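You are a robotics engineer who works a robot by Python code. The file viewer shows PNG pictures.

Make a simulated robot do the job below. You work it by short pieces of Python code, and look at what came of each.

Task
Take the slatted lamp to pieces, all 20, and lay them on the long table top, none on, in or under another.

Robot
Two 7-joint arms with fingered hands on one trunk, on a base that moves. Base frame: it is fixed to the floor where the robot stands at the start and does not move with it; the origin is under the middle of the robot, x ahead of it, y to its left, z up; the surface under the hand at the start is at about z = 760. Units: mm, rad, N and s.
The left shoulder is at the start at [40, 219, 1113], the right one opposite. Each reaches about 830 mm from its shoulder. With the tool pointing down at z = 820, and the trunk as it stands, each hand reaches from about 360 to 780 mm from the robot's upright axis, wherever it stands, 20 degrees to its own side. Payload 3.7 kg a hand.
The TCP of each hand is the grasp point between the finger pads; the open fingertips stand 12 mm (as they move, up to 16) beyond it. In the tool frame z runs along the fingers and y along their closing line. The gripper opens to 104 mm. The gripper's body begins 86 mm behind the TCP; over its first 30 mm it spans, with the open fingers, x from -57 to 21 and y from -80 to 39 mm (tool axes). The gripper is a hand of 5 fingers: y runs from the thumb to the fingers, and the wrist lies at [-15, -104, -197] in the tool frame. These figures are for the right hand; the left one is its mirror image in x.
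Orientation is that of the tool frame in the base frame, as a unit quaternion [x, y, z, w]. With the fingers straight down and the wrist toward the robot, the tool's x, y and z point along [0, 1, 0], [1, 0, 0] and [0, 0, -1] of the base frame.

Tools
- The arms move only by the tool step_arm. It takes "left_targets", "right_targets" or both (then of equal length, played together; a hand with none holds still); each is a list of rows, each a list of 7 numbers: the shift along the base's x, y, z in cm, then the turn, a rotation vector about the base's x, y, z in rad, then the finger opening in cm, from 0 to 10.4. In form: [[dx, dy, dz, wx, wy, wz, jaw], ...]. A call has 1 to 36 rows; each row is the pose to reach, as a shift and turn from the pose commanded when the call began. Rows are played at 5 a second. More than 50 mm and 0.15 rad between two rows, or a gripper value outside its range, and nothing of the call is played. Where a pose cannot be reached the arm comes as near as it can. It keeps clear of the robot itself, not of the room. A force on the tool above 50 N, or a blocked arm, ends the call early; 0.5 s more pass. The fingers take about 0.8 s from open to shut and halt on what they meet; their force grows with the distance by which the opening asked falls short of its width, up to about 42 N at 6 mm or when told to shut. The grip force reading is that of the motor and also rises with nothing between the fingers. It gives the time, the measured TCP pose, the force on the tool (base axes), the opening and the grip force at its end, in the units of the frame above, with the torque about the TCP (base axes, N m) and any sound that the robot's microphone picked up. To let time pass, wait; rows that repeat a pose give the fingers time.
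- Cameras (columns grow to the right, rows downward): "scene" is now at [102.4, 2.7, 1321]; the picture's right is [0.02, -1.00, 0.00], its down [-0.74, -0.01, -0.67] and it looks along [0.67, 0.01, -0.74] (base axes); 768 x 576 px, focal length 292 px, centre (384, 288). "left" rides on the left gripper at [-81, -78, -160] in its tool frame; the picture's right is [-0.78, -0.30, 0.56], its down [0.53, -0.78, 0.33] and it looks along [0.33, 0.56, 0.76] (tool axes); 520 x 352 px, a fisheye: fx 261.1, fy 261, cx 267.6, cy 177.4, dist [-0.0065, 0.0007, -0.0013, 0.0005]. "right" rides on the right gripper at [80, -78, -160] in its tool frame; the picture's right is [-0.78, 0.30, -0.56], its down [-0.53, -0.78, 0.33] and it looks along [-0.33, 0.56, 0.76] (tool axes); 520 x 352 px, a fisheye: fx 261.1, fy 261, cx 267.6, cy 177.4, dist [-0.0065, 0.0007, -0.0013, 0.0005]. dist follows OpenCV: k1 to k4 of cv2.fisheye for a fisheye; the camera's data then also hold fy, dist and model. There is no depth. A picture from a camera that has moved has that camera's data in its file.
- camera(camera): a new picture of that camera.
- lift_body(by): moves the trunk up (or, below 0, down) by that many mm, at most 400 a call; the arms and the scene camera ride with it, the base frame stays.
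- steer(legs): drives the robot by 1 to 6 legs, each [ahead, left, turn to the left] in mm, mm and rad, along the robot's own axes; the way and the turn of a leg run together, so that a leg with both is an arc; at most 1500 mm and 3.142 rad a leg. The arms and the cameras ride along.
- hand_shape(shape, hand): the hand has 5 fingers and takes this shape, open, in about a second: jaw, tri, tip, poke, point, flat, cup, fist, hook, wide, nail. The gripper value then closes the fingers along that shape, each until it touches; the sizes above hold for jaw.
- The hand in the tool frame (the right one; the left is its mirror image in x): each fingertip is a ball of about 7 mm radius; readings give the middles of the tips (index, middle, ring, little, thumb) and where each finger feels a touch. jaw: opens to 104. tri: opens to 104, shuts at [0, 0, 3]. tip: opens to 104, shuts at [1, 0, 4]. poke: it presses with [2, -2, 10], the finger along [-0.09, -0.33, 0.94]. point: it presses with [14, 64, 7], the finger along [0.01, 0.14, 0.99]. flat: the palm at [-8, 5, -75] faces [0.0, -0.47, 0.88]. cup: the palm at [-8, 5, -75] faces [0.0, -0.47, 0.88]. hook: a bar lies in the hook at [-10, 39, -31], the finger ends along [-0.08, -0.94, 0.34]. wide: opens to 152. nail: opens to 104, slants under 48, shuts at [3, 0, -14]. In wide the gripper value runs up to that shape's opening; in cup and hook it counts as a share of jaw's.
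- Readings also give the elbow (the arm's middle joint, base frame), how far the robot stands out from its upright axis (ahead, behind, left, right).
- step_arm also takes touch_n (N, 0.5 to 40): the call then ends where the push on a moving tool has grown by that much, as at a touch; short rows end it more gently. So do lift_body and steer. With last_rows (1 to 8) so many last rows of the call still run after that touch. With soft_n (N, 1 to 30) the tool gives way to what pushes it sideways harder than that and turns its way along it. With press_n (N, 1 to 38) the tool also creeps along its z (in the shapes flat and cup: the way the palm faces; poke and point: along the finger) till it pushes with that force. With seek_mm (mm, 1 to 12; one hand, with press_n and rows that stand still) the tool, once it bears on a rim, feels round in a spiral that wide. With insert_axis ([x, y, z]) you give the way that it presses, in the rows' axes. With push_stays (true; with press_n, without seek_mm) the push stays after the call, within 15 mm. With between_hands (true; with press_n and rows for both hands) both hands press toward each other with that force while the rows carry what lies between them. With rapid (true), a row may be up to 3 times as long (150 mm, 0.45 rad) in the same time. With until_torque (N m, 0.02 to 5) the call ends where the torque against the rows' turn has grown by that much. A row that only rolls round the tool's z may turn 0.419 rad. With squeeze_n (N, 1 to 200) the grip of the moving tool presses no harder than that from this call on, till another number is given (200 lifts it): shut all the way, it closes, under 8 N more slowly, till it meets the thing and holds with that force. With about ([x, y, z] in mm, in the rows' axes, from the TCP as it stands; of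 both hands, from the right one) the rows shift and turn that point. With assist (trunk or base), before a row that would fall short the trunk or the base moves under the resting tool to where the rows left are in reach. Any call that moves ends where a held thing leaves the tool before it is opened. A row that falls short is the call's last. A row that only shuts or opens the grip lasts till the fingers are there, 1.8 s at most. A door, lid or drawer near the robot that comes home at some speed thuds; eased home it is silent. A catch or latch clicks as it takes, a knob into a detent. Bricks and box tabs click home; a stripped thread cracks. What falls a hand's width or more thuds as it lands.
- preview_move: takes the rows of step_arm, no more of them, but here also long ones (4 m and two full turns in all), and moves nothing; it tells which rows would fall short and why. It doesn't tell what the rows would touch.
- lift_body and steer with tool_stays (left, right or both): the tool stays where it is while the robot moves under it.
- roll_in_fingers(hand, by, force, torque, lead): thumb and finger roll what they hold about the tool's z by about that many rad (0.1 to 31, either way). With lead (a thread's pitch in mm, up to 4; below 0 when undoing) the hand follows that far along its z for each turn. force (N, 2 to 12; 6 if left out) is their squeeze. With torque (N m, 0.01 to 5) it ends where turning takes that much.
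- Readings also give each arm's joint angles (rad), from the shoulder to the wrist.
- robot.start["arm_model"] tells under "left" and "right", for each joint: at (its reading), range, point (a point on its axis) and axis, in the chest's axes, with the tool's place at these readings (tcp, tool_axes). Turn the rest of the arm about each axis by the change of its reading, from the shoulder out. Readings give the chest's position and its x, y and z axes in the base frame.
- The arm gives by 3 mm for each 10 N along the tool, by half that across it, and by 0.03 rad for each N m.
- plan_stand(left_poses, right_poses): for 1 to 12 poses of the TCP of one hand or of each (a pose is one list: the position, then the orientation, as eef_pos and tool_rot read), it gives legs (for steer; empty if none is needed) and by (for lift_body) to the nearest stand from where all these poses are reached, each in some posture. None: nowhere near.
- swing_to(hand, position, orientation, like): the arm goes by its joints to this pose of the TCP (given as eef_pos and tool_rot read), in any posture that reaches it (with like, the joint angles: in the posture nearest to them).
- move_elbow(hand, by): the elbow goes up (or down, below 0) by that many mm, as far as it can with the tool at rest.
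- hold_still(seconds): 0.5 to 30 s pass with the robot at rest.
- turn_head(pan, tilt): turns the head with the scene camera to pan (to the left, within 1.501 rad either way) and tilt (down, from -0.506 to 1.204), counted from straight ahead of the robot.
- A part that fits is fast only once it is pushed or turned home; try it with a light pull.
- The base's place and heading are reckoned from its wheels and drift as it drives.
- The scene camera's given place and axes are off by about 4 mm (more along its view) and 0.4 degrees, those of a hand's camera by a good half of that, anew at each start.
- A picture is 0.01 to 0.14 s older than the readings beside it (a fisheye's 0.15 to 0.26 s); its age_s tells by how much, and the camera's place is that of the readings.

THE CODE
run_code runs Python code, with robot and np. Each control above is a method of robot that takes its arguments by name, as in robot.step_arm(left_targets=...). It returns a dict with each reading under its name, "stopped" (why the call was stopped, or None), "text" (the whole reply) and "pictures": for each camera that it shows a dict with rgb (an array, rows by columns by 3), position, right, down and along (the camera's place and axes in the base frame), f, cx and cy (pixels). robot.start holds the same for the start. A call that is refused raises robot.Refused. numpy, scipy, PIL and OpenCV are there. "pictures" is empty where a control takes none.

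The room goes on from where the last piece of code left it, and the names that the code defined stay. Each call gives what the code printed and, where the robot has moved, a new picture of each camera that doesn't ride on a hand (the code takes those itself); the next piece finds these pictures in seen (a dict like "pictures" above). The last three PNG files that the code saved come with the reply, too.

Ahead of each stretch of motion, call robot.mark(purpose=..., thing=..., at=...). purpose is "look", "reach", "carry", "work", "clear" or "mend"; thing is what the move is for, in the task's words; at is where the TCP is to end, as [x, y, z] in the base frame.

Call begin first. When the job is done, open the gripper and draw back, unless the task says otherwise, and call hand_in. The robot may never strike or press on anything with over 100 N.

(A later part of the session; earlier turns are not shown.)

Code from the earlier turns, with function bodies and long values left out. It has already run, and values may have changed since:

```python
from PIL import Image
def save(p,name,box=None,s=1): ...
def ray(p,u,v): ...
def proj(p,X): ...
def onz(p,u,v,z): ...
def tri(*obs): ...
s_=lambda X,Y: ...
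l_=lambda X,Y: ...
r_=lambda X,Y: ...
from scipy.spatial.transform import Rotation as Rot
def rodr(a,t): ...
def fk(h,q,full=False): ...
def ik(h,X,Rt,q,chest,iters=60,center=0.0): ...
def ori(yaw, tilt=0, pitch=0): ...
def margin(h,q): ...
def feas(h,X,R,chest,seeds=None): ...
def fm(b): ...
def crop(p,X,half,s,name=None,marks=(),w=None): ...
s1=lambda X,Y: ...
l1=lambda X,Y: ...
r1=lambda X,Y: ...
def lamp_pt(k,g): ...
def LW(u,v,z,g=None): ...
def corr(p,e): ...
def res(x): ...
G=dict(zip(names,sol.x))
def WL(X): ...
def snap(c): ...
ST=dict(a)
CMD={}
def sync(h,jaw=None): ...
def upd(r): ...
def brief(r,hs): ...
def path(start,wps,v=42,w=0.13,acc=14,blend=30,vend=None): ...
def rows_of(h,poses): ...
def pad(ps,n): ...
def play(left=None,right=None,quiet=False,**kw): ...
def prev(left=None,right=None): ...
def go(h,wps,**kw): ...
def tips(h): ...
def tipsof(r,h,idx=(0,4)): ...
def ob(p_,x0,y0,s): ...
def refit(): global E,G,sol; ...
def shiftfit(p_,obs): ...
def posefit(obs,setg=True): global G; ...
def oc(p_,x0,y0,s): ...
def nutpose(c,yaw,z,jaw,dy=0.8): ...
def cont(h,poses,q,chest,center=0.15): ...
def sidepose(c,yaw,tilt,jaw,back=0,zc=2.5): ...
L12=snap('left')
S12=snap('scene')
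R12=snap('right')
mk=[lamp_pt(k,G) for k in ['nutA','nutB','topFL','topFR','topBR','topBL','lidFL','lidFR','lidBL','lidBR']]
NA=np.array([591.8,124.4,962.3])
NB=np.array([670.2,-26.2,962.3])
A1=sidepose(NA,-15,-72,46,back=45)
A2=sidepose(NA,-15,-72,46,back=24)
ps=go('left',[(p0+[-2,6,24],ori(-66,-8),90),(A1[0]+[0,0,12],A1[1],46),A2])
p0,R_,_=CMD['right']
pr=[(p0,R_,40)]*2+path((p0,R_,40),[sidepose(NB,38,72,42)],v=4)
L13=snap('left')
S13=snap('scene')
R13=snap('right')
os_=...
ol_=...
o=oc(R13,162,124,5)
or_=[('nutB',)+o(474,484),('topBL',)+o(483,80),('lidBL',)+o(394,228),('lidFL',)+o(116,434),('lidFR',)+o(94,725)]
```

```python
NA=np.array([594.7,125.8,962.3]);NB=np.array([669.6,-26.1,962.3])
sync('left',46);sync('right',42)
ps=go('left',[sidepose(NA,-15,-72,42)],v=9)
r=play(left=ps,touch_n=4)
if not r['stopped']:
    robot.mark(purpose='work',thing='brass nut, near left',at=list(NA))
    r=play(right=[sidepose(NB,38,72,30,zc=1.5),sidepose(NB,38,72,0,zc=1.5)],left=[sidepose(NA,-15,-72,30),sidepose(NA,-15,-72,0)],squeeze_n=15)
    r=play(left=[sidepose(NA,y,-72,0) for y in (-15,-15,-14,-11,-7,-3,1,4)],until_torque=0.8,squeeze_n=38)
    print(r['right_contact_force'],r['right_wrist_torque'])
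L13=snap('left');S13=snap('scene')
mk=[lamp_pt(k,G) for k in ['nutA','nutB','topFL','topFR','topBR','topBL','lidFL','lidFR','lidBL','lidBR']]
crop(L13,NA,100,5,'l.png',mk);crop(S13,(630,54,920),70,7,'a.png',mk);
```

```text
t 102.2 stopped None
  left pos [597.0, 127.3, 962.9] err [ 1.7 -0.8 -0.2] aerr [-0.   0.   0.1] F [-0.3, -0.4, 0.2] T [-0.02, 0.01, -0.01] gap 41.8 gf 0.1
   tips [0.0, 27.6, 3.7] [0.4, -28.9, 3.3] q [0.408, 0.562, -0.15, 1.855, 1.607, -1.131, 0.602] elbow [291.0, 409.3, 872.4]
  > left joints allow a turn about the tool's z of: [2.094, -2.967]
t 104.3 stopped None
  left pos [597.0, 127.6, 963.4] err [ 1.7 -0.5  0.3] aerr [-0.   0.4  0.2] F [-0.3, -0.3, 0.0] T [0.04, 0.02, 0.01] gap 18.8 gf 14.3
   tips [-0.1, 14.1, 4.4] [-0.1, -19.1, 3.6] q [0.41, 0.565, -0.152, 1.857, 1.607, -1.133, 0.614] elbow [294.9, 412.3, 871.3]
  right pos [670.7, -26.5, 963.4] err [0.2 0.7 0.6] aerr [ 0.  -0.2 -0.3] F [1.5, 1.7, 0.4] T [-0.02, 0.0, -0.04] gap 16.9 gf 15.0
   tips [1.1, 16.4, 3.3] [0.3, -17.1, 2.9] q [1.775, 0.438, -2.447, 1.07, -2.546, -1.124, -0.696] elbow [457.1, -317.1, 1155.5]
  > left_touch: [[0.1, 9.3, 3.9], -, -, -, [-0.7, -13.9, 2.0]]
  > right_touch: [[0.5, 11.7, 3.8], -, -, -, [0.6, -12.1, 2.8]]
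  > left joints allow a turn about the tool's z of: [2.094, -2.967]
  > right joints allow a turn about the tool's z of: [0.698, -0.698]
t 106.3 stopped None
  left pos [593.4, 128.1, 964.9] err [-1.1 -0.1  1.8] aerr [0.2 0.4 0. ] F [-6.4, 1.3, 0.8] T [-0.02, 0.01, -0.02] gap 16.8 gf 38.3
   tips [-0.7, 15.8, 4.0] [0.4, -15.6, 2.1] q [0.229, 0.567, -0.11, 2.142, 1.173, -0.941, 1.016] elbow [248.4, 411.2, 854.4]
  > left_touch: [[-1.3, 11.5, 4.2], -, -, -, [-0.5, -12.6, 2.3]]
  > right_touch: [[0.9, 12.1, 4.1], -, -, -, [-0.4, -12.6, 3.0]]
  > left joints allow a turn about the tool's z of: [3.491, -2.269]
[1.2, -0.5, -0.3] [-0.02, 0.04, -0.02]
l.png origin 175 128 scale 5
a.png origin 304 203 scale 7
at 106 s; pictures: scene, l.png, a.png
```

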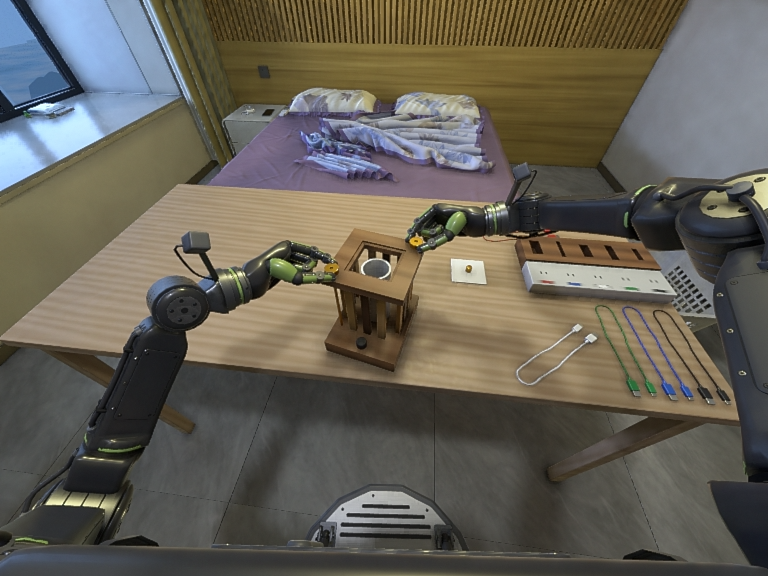

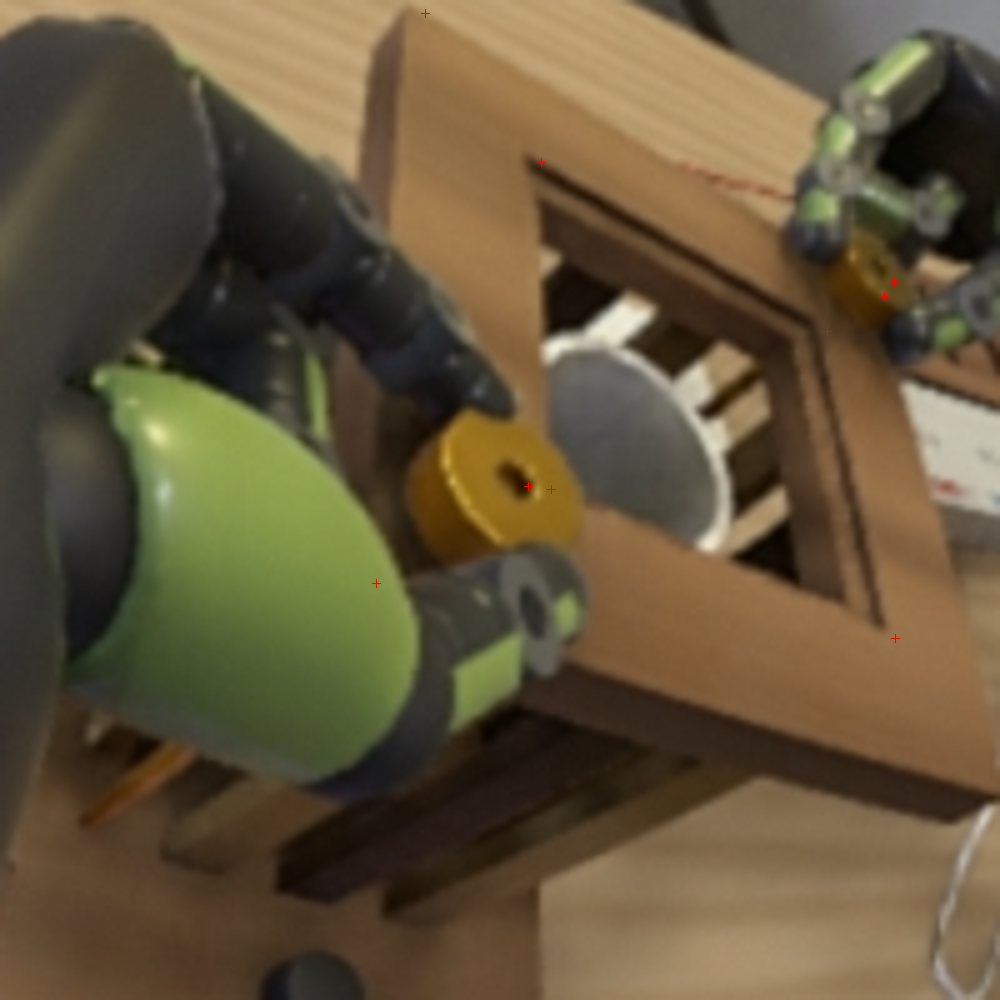

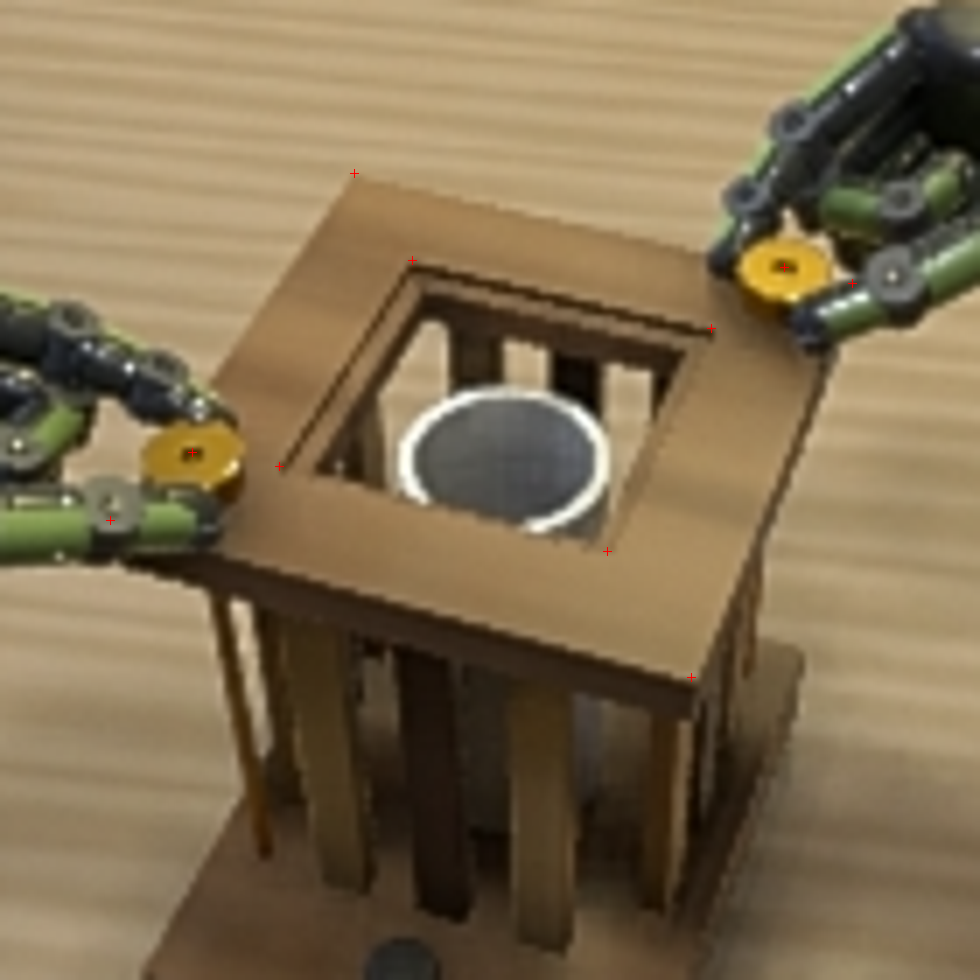

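```python
chest=np.array(ST['chest position']);q=np.array([1.051,0.52,-0.613,1.759,1.408,-1.667,-0.346])
for ys in (range(-75,-200,-20),range(-75,150,20)):
    for y,(q_,e,an,pp) in zip(ys,cont('left',[((NA[0],NA[1],969),ori(y)) for y in ys],q,chest,0.08)):print(y,q_.round(2),round(e,1),round(an,2),pp[3].round())
sync('left',0)
p0,R_,_=CMD['left']
top=lambda y,z,j,c=None:(np.array([(NA if c is None else c)[0],(NA if c is None else c)[1],z]),ori(y),j)
ps=[(p0,R_,42)]+path((p0,R_,42),[((NA[0],NA[1],970),ori(-30,-40),44),((NA[0],NA[1],970),ori(-80,0),44),top(-150,969,42)])
prev(left=ps+[top(y,969,0) for y in range(-150,91,20)])
```

```text
-75 [ 1.14  0.62 -0.77  1.77  1.52 -1.53 -0.33] 0.0 0.0 [ 415.  417. 1014.]
-95 [ 1.24  0.6  -0.9   1.6   1.74 -1.57 -0.71] 0.0 0.0 [ 428.  410. 1037.]
-115 [ 1.34  0.54 -1.01  1.42  1.9  -1.7  -1.07] 0.0 0.0 [ 444.  390. 1058.]
-135 [ 1.42  0.45 -1.12  1.26  1.99 -1.85 -1.41] 0.0 0.0 [ 460.  363. 1078.]
-155 [ 1.53  0.36 -1.3   1.12  2.08 -1.98 -1.75] 0.0 0.0 [ 472.  336. 1106.]
-175 [ 1.74  0.27 -1.72  1.04  2.28 -1.98 -2.18] 0.1 0.0 [ 475.  308. 1163.]
-195 [ 1.89  0.16 -2.01  1.04  2.37 -1.98 -2.59] 0.1 0.0 [ 471.  274. 1202.]
-75 [ 1.14  0.62 -0.77  1.77  1.52 -1.53 -0.33] 0.0 0.0 [ 415.  417. 1014.]
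-55 [ 1.2   0.72 -0.9   1.92  1.37 -1.41  0.1 ] 0.0 0.0 [ 405.  440. 1034.]
-35 [ 1.29  0.75 -1.04  2.03  1.18 -1.42  0.57] 0.0 0.0 [ 406.  446. 1056.]
-15 [ 1.41  0.71 -1.19  2.08  1.04 -1.54  1.01] 0.0 0.0 [ 418.  436. 1079.]
5 [ 1.53  0.63 -1.34  2.08  1.   -1.71  1.43] 0.0 0.0 [ 436.  414. 1107.]
25 [ 1.66  0.52 -1.49  2.01  1.07 -1.85  1.81] 0.0 0.0 [ 451.  384. 1139.]
45 [ 1.81  0.41 -1.67  1.89  1.26 -1.9   2.18] 0.0 0.0 [ 458.  351. 1182.]
65 [ 1.92  0.3  -1.81  1.73  1.49 -1.91  2.47] 0.0 0.0 [ 460.  317. 1213.]
85 [ 1.96  0.2  -1.91  1.56  1.71 -1.93  2.71] 0.0 0.0 [ 461.  288. 1227.]
105 [ 1.98  0.14 -1.99  1.38  1.92 -1.95  2.92] 0.0 0.0 [ 462.  268. 1230.]
125 [ 2.15 -0.05 -2.42  1.23  2.41 -1.78  2.97] 0.0 0.0 [ 440.  215. 1274.]
145 [ 2.04 -0.1  -2.54  0.87  2.59 -1.95  2.97] 26.4 0.11 [ 456.  200. 1239.]
preview 41 rows: every row is in reach
left fingertips at the last pose, as now bent (base frame): [[597.0, 141.0, 964.0], [588.0, 123.0, 1027.0], [571.0, 120.0, 1033.0], [559.0, 120.0, 1038.0], [596.0, 109.0, 966.0]]
at 106 s; pictures: scene
```

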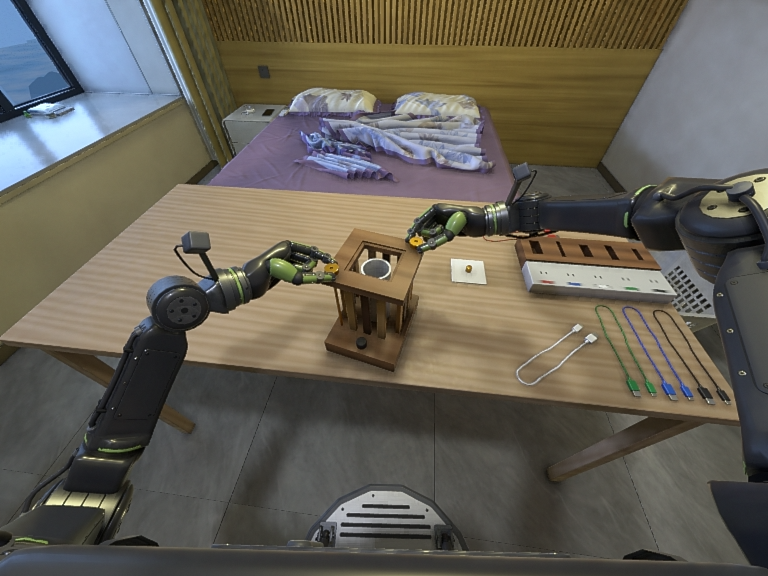

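```python
robot.mark(purpose='work',thing='brass nut, near left',at=[NA[0],NA[1],969])
ps=[(p0,R_,42)]+path((p0,R_,42),[((NA[0],NA[1],971),ori(-30,-40),44),((NA[0],NA[1],971),ori(-80,0),44),top(-145,968.3,42)],w=0.14)
r=play(left=ps+[ps[-1]])
L14=snap('left');S14=snap('scene')
crop(L14,NA,60,8,'l.png',mk+tips('left'));crop(S14,(630,54,920),70,7,'a.png',mk);
```

```text
t 113.4 stopped None
  left pos [596.6, 124.4, 967.4] err [ 1.9 -1.4 -0.9] aerr [-0.2  0.2 -0.3] F [0.2, -0.2, -0.4] T [0.01, -0.01, 0.03] gap 42.6 gf 0.0
   tips [-0.3, 28.6, 4.3] [0.0, -29.7, 2.6] q [1.461, 0.398, -1.166, 1.199, 2.019, -1.936, -1.562] elbow [468.3, 349.2, 1084.0]
  > right_touch: [[0.6, 12.8, 3.6], -, -, -, [0.8, -11.7, 2.7]]
  > left joints allow a turn about the tool's z of: [1.396, -4.887]
l.png origin 218 167 scale 8
a.png origin 303 203 scale 7
at 113 s; pictures: scene, l.png, a.png
```

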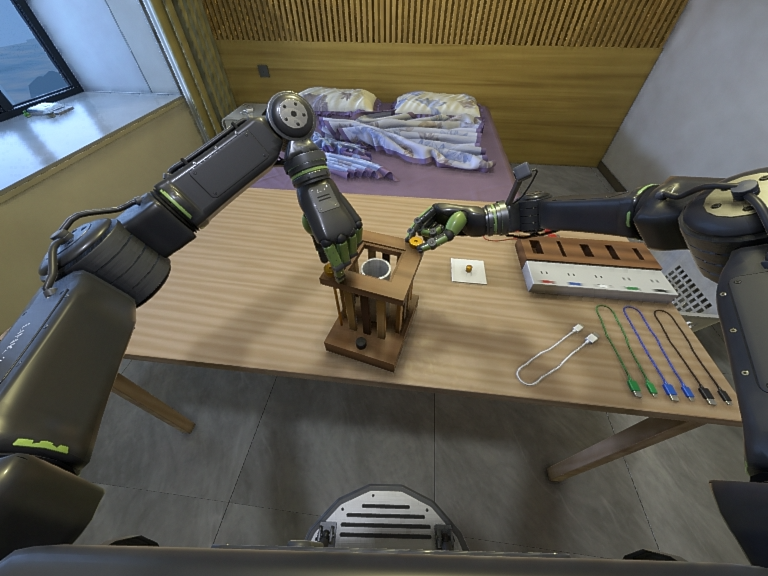

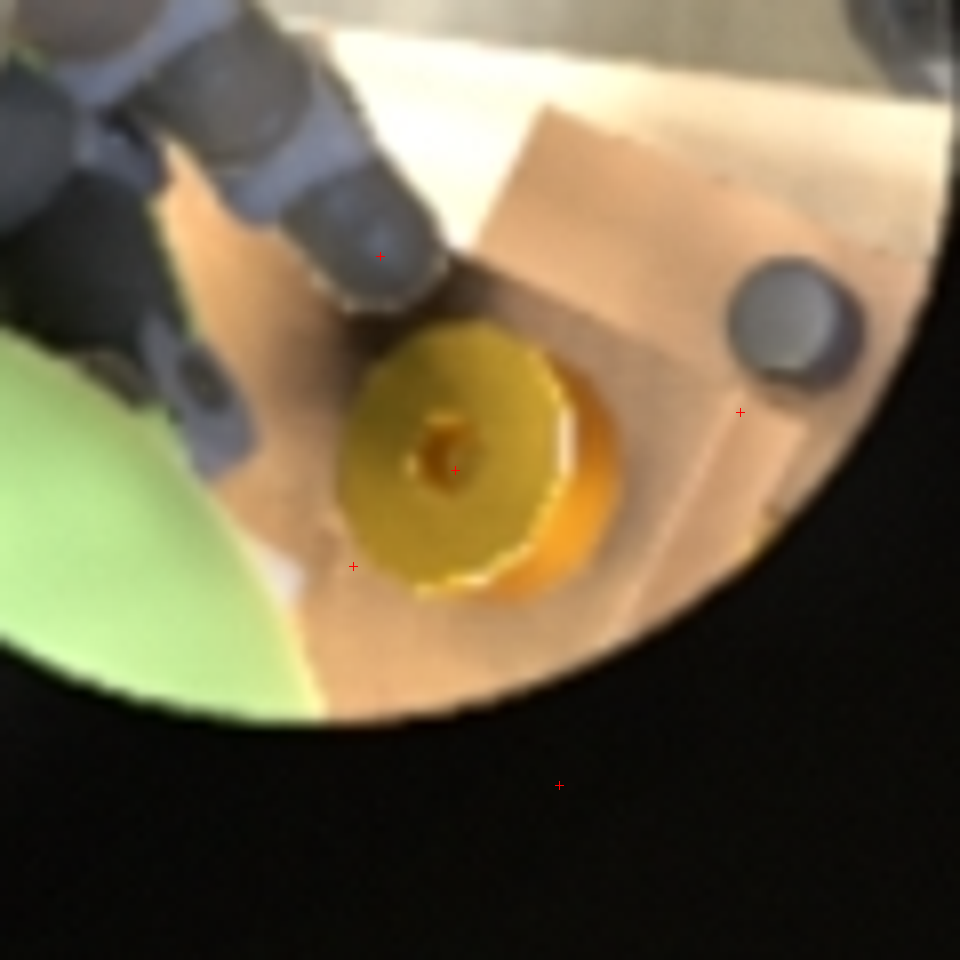

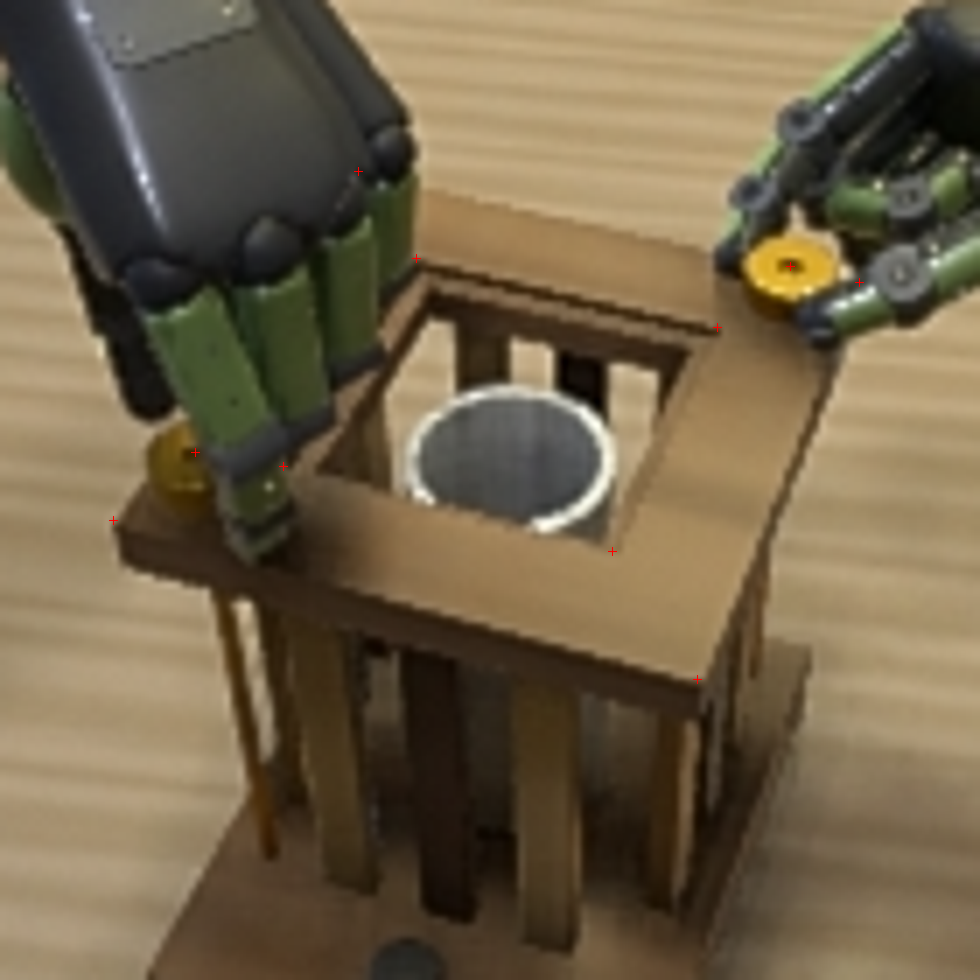

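```python
NA=np.array([593.5,125.6,962.3])
def nudge(h,k=0.7):
    CMD[h][0]=CMD[h][0]+k*(np.array(ST[h+'_eef_pos'])-CMD[h][0])
    Rm=Rot.from_quat(ST[h+'_tool_rot']).as_matrix()
    CMD[h][1]=(Rot.from_rotvec(k*Rot.from_matrix(Rm@CMD[h][1].T).as_rotvec())*Rot.from_matrix(CMD[h][1])).as_matrix()
nudge('left')
def yaws(y0,y1,step=18):
    d=abs(y1-y0);ramp=[step*0.35,step*0.7];n=int(np.ceil((d-2*sum(ramp))/step));st=np.array(ramp+[(d-2*sum(ramp))/n]*n+ramp[::-1])
    return y0+np.sign(y1-y0)*np.cumsum(st)
r=play(left=[top(-140,968.3,30),top(-140,968.3,0)],squeeze_n=9)
r=play(left=[top(y,968.3,0) for y in yaws(-140,50)]+[top(50,968.3,0)]*2)
print(r['right_contact_force'])
L15=snap('left');S15=snap('scene')
crop(L15,NA,60,8,'l.png',mk+tips('left'));crop(S15,(630,54,920),70,7,'a.png',mk);
```

```text
t 115.2 stopped None
  left pos [594.8, 124.6, 967.8] err [ 1.3 -1.  -0.5] aerr [-0.2  0.5  0.2] F [0.6, -0.8, -0.6] T [0.04, 0.01, 0.01] gap 21.7 gf 9.2
   tips [-0.3, 16.7, 3.5] [0.2, -17.2, 2.7] q [1.482, 0.45, -1.218, 1.25, 2.065, -1.848, -1.487] elbow [463.1, 362.5, 1091.6]
  > left_touch: [[-0.8, 12.5, 3.5], -, -, -, [-0.7, -11.8, 3.3]]
  > right_touch: [[1.0, 11.8, 4.3], -, -, -, [0.8, -12.1, 2.9]]
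  > left joints allow a turn about the tool's z of: [1.396, -4.712]
t 118.7 stopped None
  left pos [595.0, 124.7, 968.3] err [ 1.5 -0.9  0. ] aerr [ 0.1 -0.  -0.2] F [-1.4, 1.2, 1.5] T [0.0, 0.0, -0.04] gap 21.4 gf 8.7
   tips [-1.2, 16.7, 3.1] [-0.3, -18.0, 2.5] q [1.876, 0.382, -1.73, 1.868, 1.346, -1.885, 2.271] elbow [458.4, 341.3, 1198.0]
  > left_mean force: [-1.53, 0.44, 0.89]
  > left_touch: [[-1.2, 11.6, 3.6], -, -, -, [-0.2, -12.0, 3.0]]
  > right_mean force: [1.09, 1.2, 0.17]
  > right_touch: [[0.3, 12.2, 4.0], -, -, -, [0.4, -12.1, 3.4]]
  > left joints allow a turn about the tool's z of: [4.712, -1.396]
[1.9, 1.0, 0.1]
l.png origin 220 169 scale 8
a.png origin 303 202 scale 7
at 119 s; pictures: scene, l.png, a.png
```

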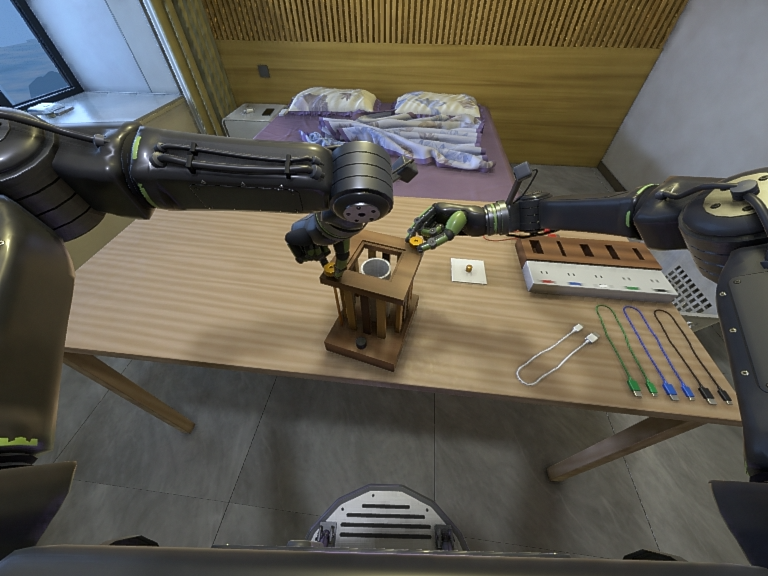

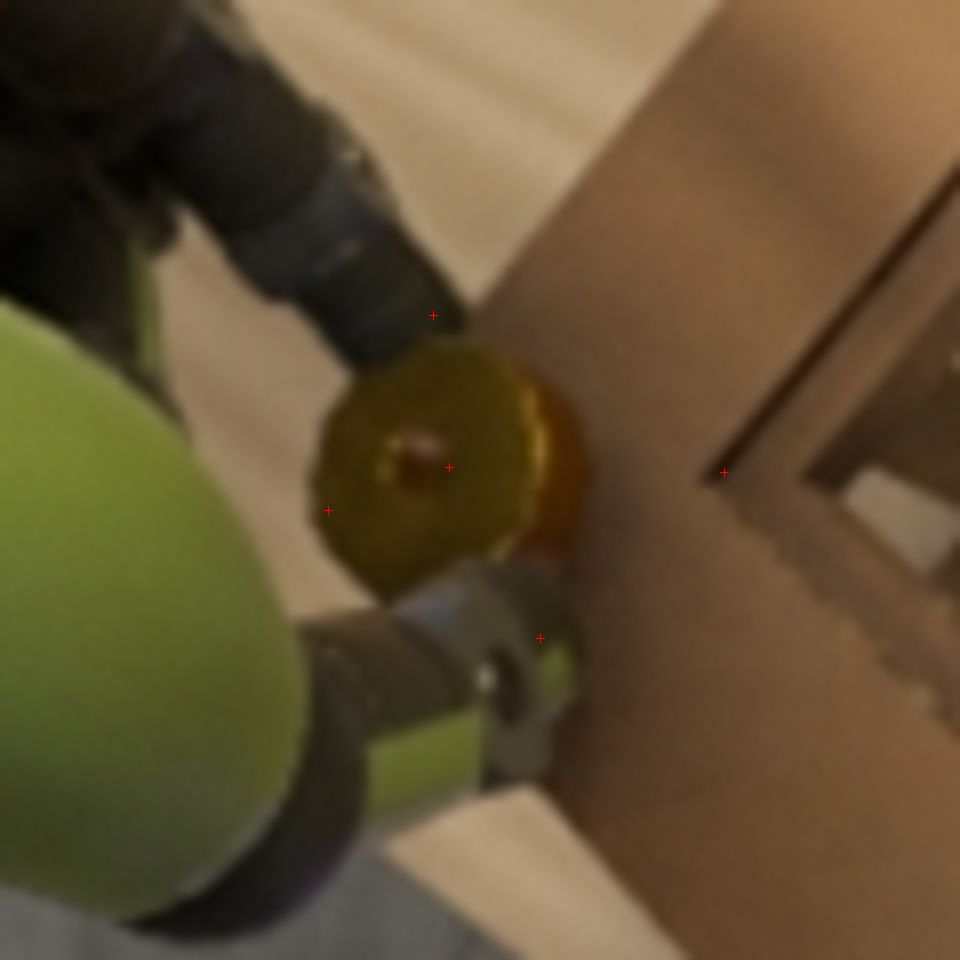

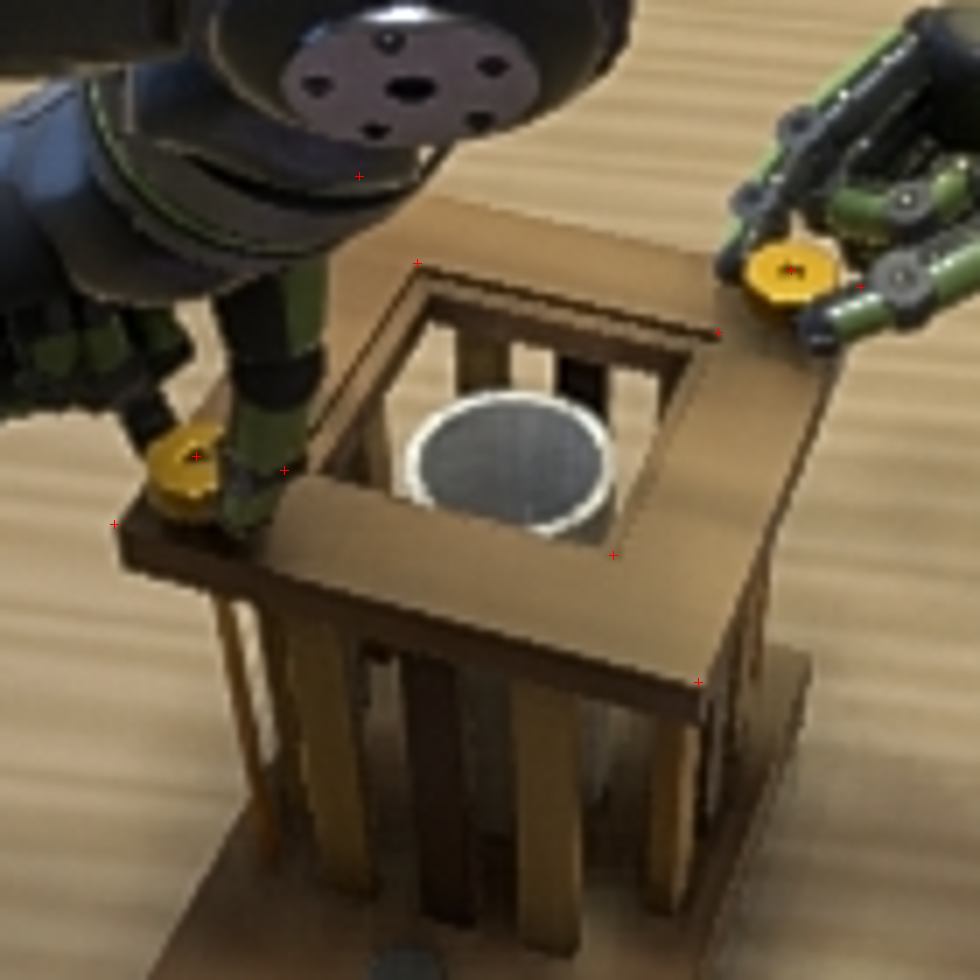

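```python
nudge('left',0.6)
ZA=968.3
def cycle(h,c,z0,z1,y0,y1,sq=10,hold=2,step=20):
    p0,R_,_=CMD[h]
    yb=yaws(y1,y0,step)
    rows=[(p0,R_,38)]+[top(y,z0,38 if i<len(yb)-2 else 32,c) for i,y in enumerate(yb)]+[top(y0,z0,0,c)]+[top(y,z0,0,c) for y in yaws(y0,y1,step)]
    rows+=[top(y1,z1,0,c)]*hold
    r=play(**{h:rows},squeeze_n=sq,quiet=True)
    print(r['t'],r[h+'_eef_pos'],'F',r[h+'_contact_force'],r.get(h+'_mean force'),'T',r[h+'_wrist_torque'][2],'gap',r[h+'_finger_gap'],r.get(h+'_touch'))
    return r
LP=[L15]
for i in range(3):
    ZA+=0.6
    r=cycle('left',NA,ZA,ZA,-140,50)
    LP.append(snap('left'))
    if r['stopped']:break
S15=snap('scene')
Image.fromarray(np.vstack([np.hstack([crop(p_,NA,40,6,None,mk,w=50)[0] for p_ in LP[i:i+2]]) for i in (0,2)])).save('l.png');crop(S15,(630,54,920),70,7,'a.png',mk);
```

```text
126.0 [593.8, 125.4, 968.2] F [3.3, -2.5, -0.9] [3.03, -2.75, 0.01] T -0.01 gap 20.7 [[-1.3, 11.6, 4.0], None, None, None, [0.2, -12.0, 2.6]]
133.9 [593.4, 126.4, 968.8] F [-0.2, -1.8, 1.0] [-0.51, -1.28, 0.69] T -0.03 gap 24.9 [[0.1, 11.5, 3.6], None, None, None, [-0.7, -11.6, 2.7]]
141.3 [593.7, 125.9, 970.0] F [3.1, -1.6, 0.1] [2.16, -0.51, 0.29] T -0.06 gap 21.4 [[-1.4, 11.8, 4.0], None, None, None, [-1.2, -11.2, 2.9]]
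None origin 230 189 scale 6
None origin 230 189 scale 6
None origin 229 188 scale 6
None origin 230 188 scale 6
a.png origin 303 202 scale 7
at 141 s; pictures: scene, l.png, a.png
```

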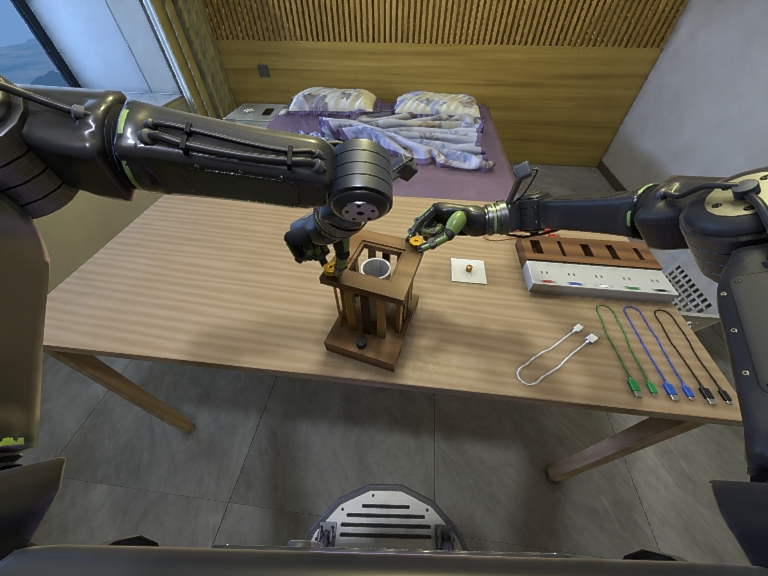

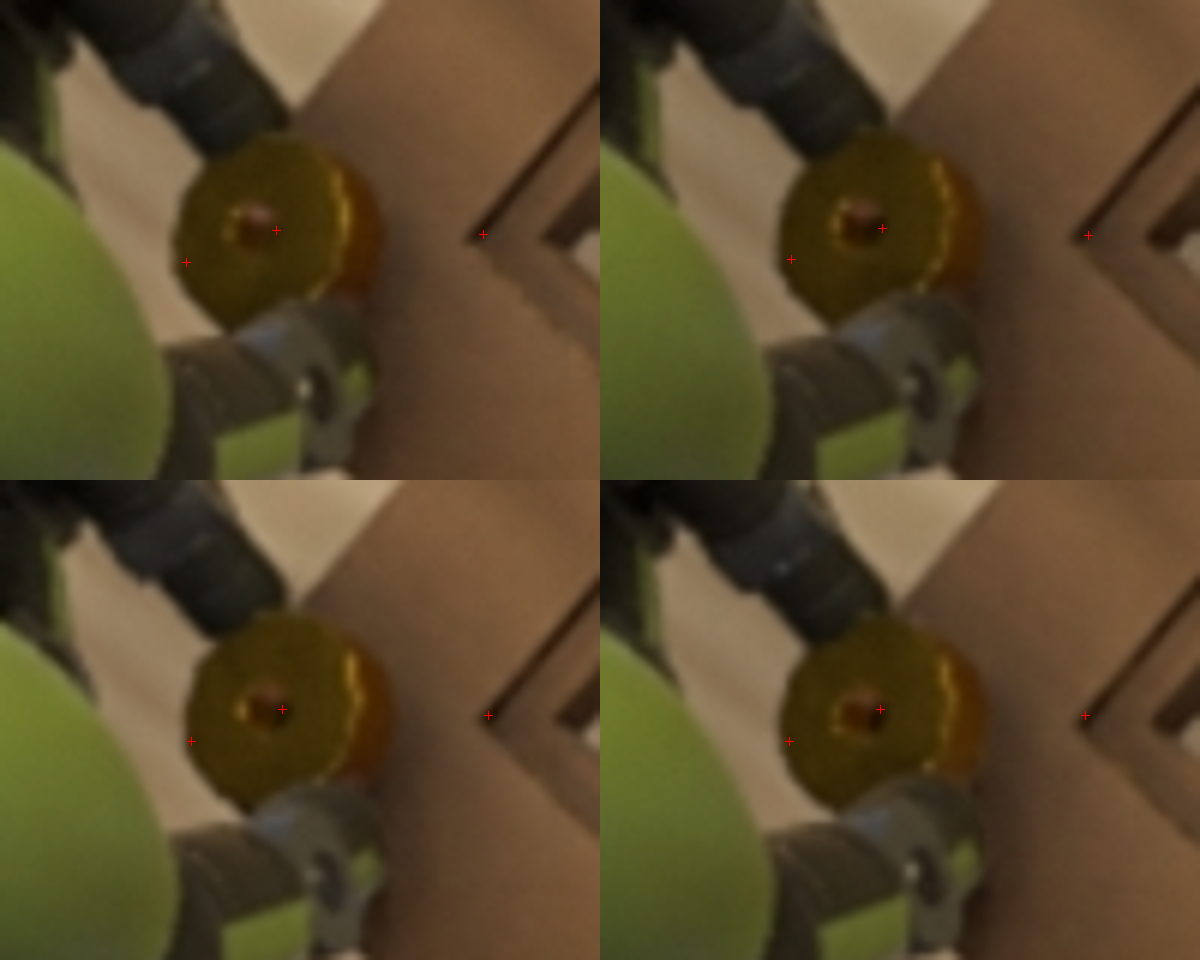

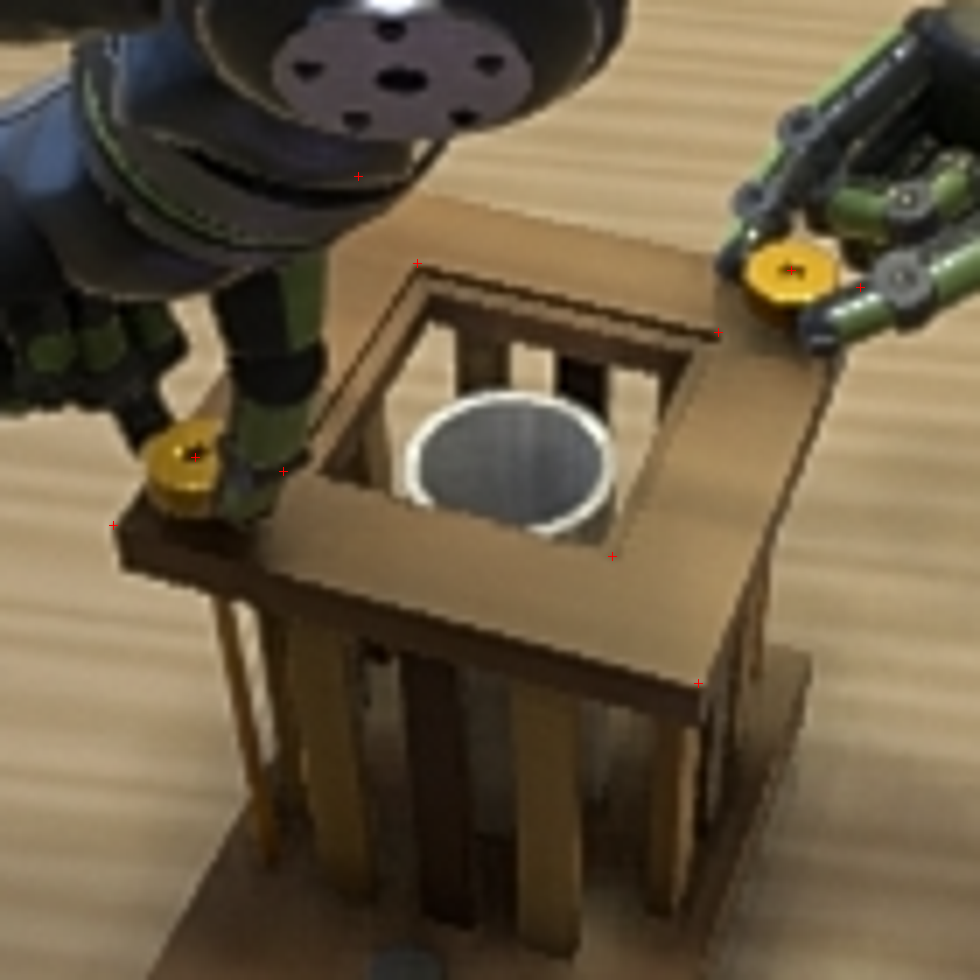

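```python
def cycle(h,c,z0,y0,y1,yprev,pull=1.9,sq=10,step=21):
    p0,R_,_=CMD[h]
    yb=yaws(yprev,y0,step);yf=yaws(y0,y1,step)
    rows=[(p0,R_,38)]+[top(y,p0[2] if 1<i<len(yb)-2 else (z0 if i>1 else p0[2]),38 if i<len(yb)-2 else 32,c) for i,y in enumerate(yb)]+[top(y0,z0,0,c)]
    rows+=[top(y,z0+(pull if i==len(yf)-1 else 0),0,c) for i,y in enumerate(yf)]
    rows+=[top(y1,z0+pull,0,c)]*2
    r=play(**{h:rows},squeeze_n=sq,quiet=True)
    print(r['t'],r[h+'_eef_pos'],'F',r[h+'_contact_force'],r.get(h+'_mean force'),'T',r[h+'_wrist_torque'][2],'gap',r[h+'_finger_gap'],r.get(h+'_touch'))
    return r
NA=np.array([593.9,125.4,962.3]);yp=50
for i in range(3):
    ZA+=0.55
    r=cycle('left',NA,ZA,-140,80,yp);yp=80
    if r['stopped'] or r['left_mean force'][2]>-1.2:break
L16=snap('left');S16=snap('scene')
crop(L16,NA,60,8,'l.png',mk);crop(S16,(630,54,920),70,7,'a.png',mk);
```

```text
148.8 [594.0, 125.6, 971.2] F [2.4, -0.9, -3.1] [1.96, -1.24, -2.65] T -0.03 gap 22.1 [[-1.4, 12.4, 3.2], None, None, None, [-0.2, -12.8, 2.9]]
157.1 [593.9, 125.5, 971.7] F [2.6, -0.1, -2.2] [1.73, -0.48, -2.0] T -0.04 gap 18.4 [[0.2, 11.9, 3.4], None, None, None, [-0.7, -11.8, 2.5]]
165.1 [594.3, 125.6, 971.4] F [2.5, -0.5, -1.6] [2.5, -0.21, -1.98] T -0.04 gap 20.0 [[-0.1, 10.6, 4.6], None, None, None, [-1.0, -12.6, 2.1]]
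l.png origin 222 169 scale 8
a.png origin 303 203 scale 7
at 165 s; pictures: scene, l.png, a.png
```

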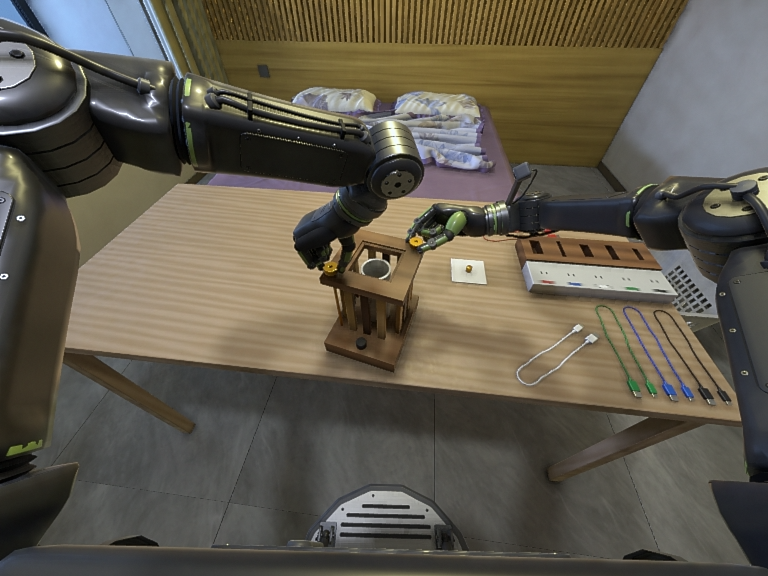

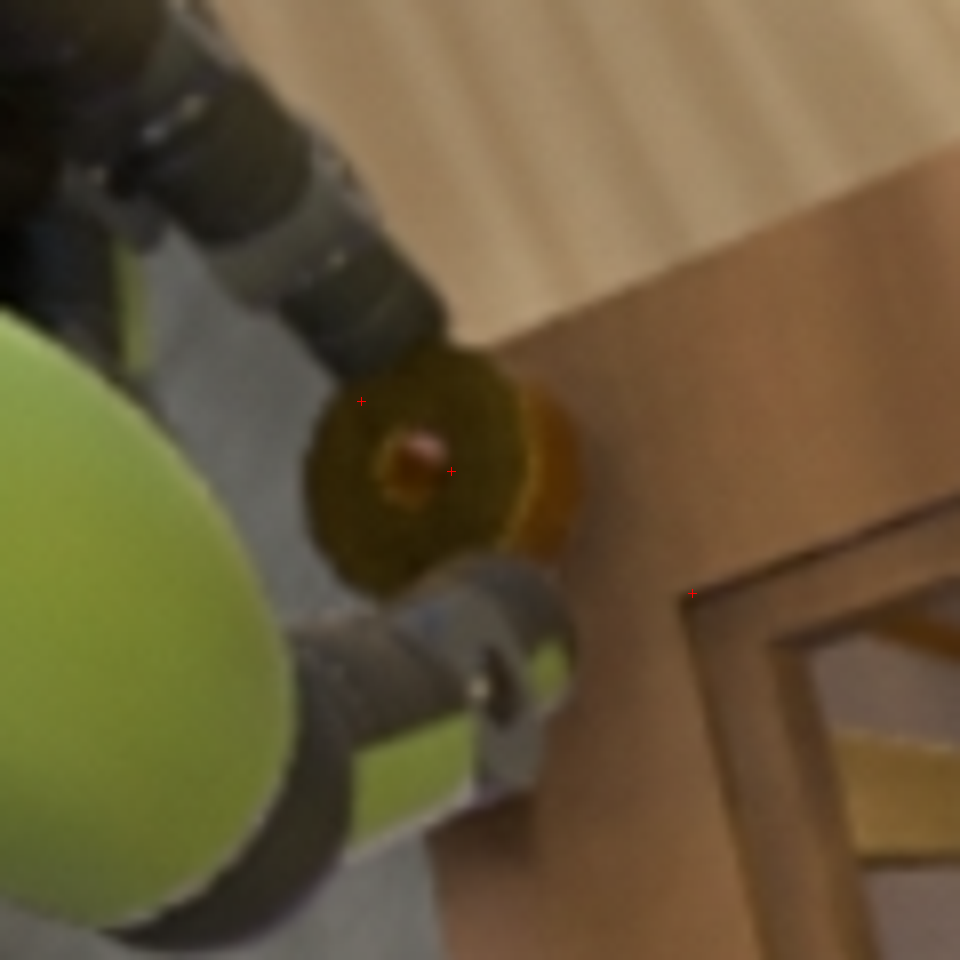

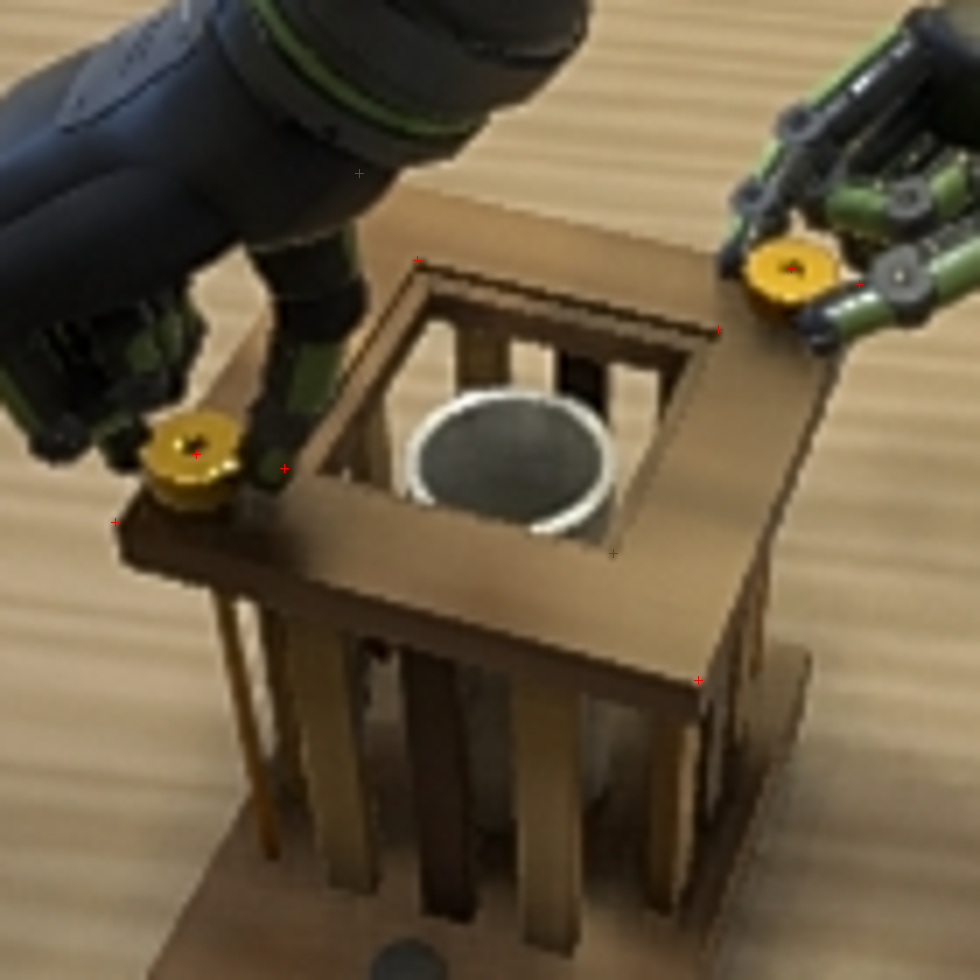

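```python
NA=np.array([594.4,125.3,962.3])
for i in range(5):
    ZA+=0.6
    r=cycle('left',NA,ZA,-140,80,80)
    if r['stopped'] or r['left_mean force'][2]>-1.2:break
L16=snap('left');S16=snap('scene')
crop(L16,NA,60,8,'l.png',mk);crop(S16,(630,54,920),70,7,'a.png',mk);
```

```text
173.3 [593.8, 125.9, 974.5] F [0.2, -0.6, -1.0] [-0.31, -0.3, -0.21] T 0.01 gap 19.9 [[1.8, 11.8, 4.0], None, None, None, [-0.2, -11.4, 3.2]]
l.png origin 222 170 scale 8
a.png origin 303 203 scale 7
at 173 s; pictures: scene, l.png, a.png
```

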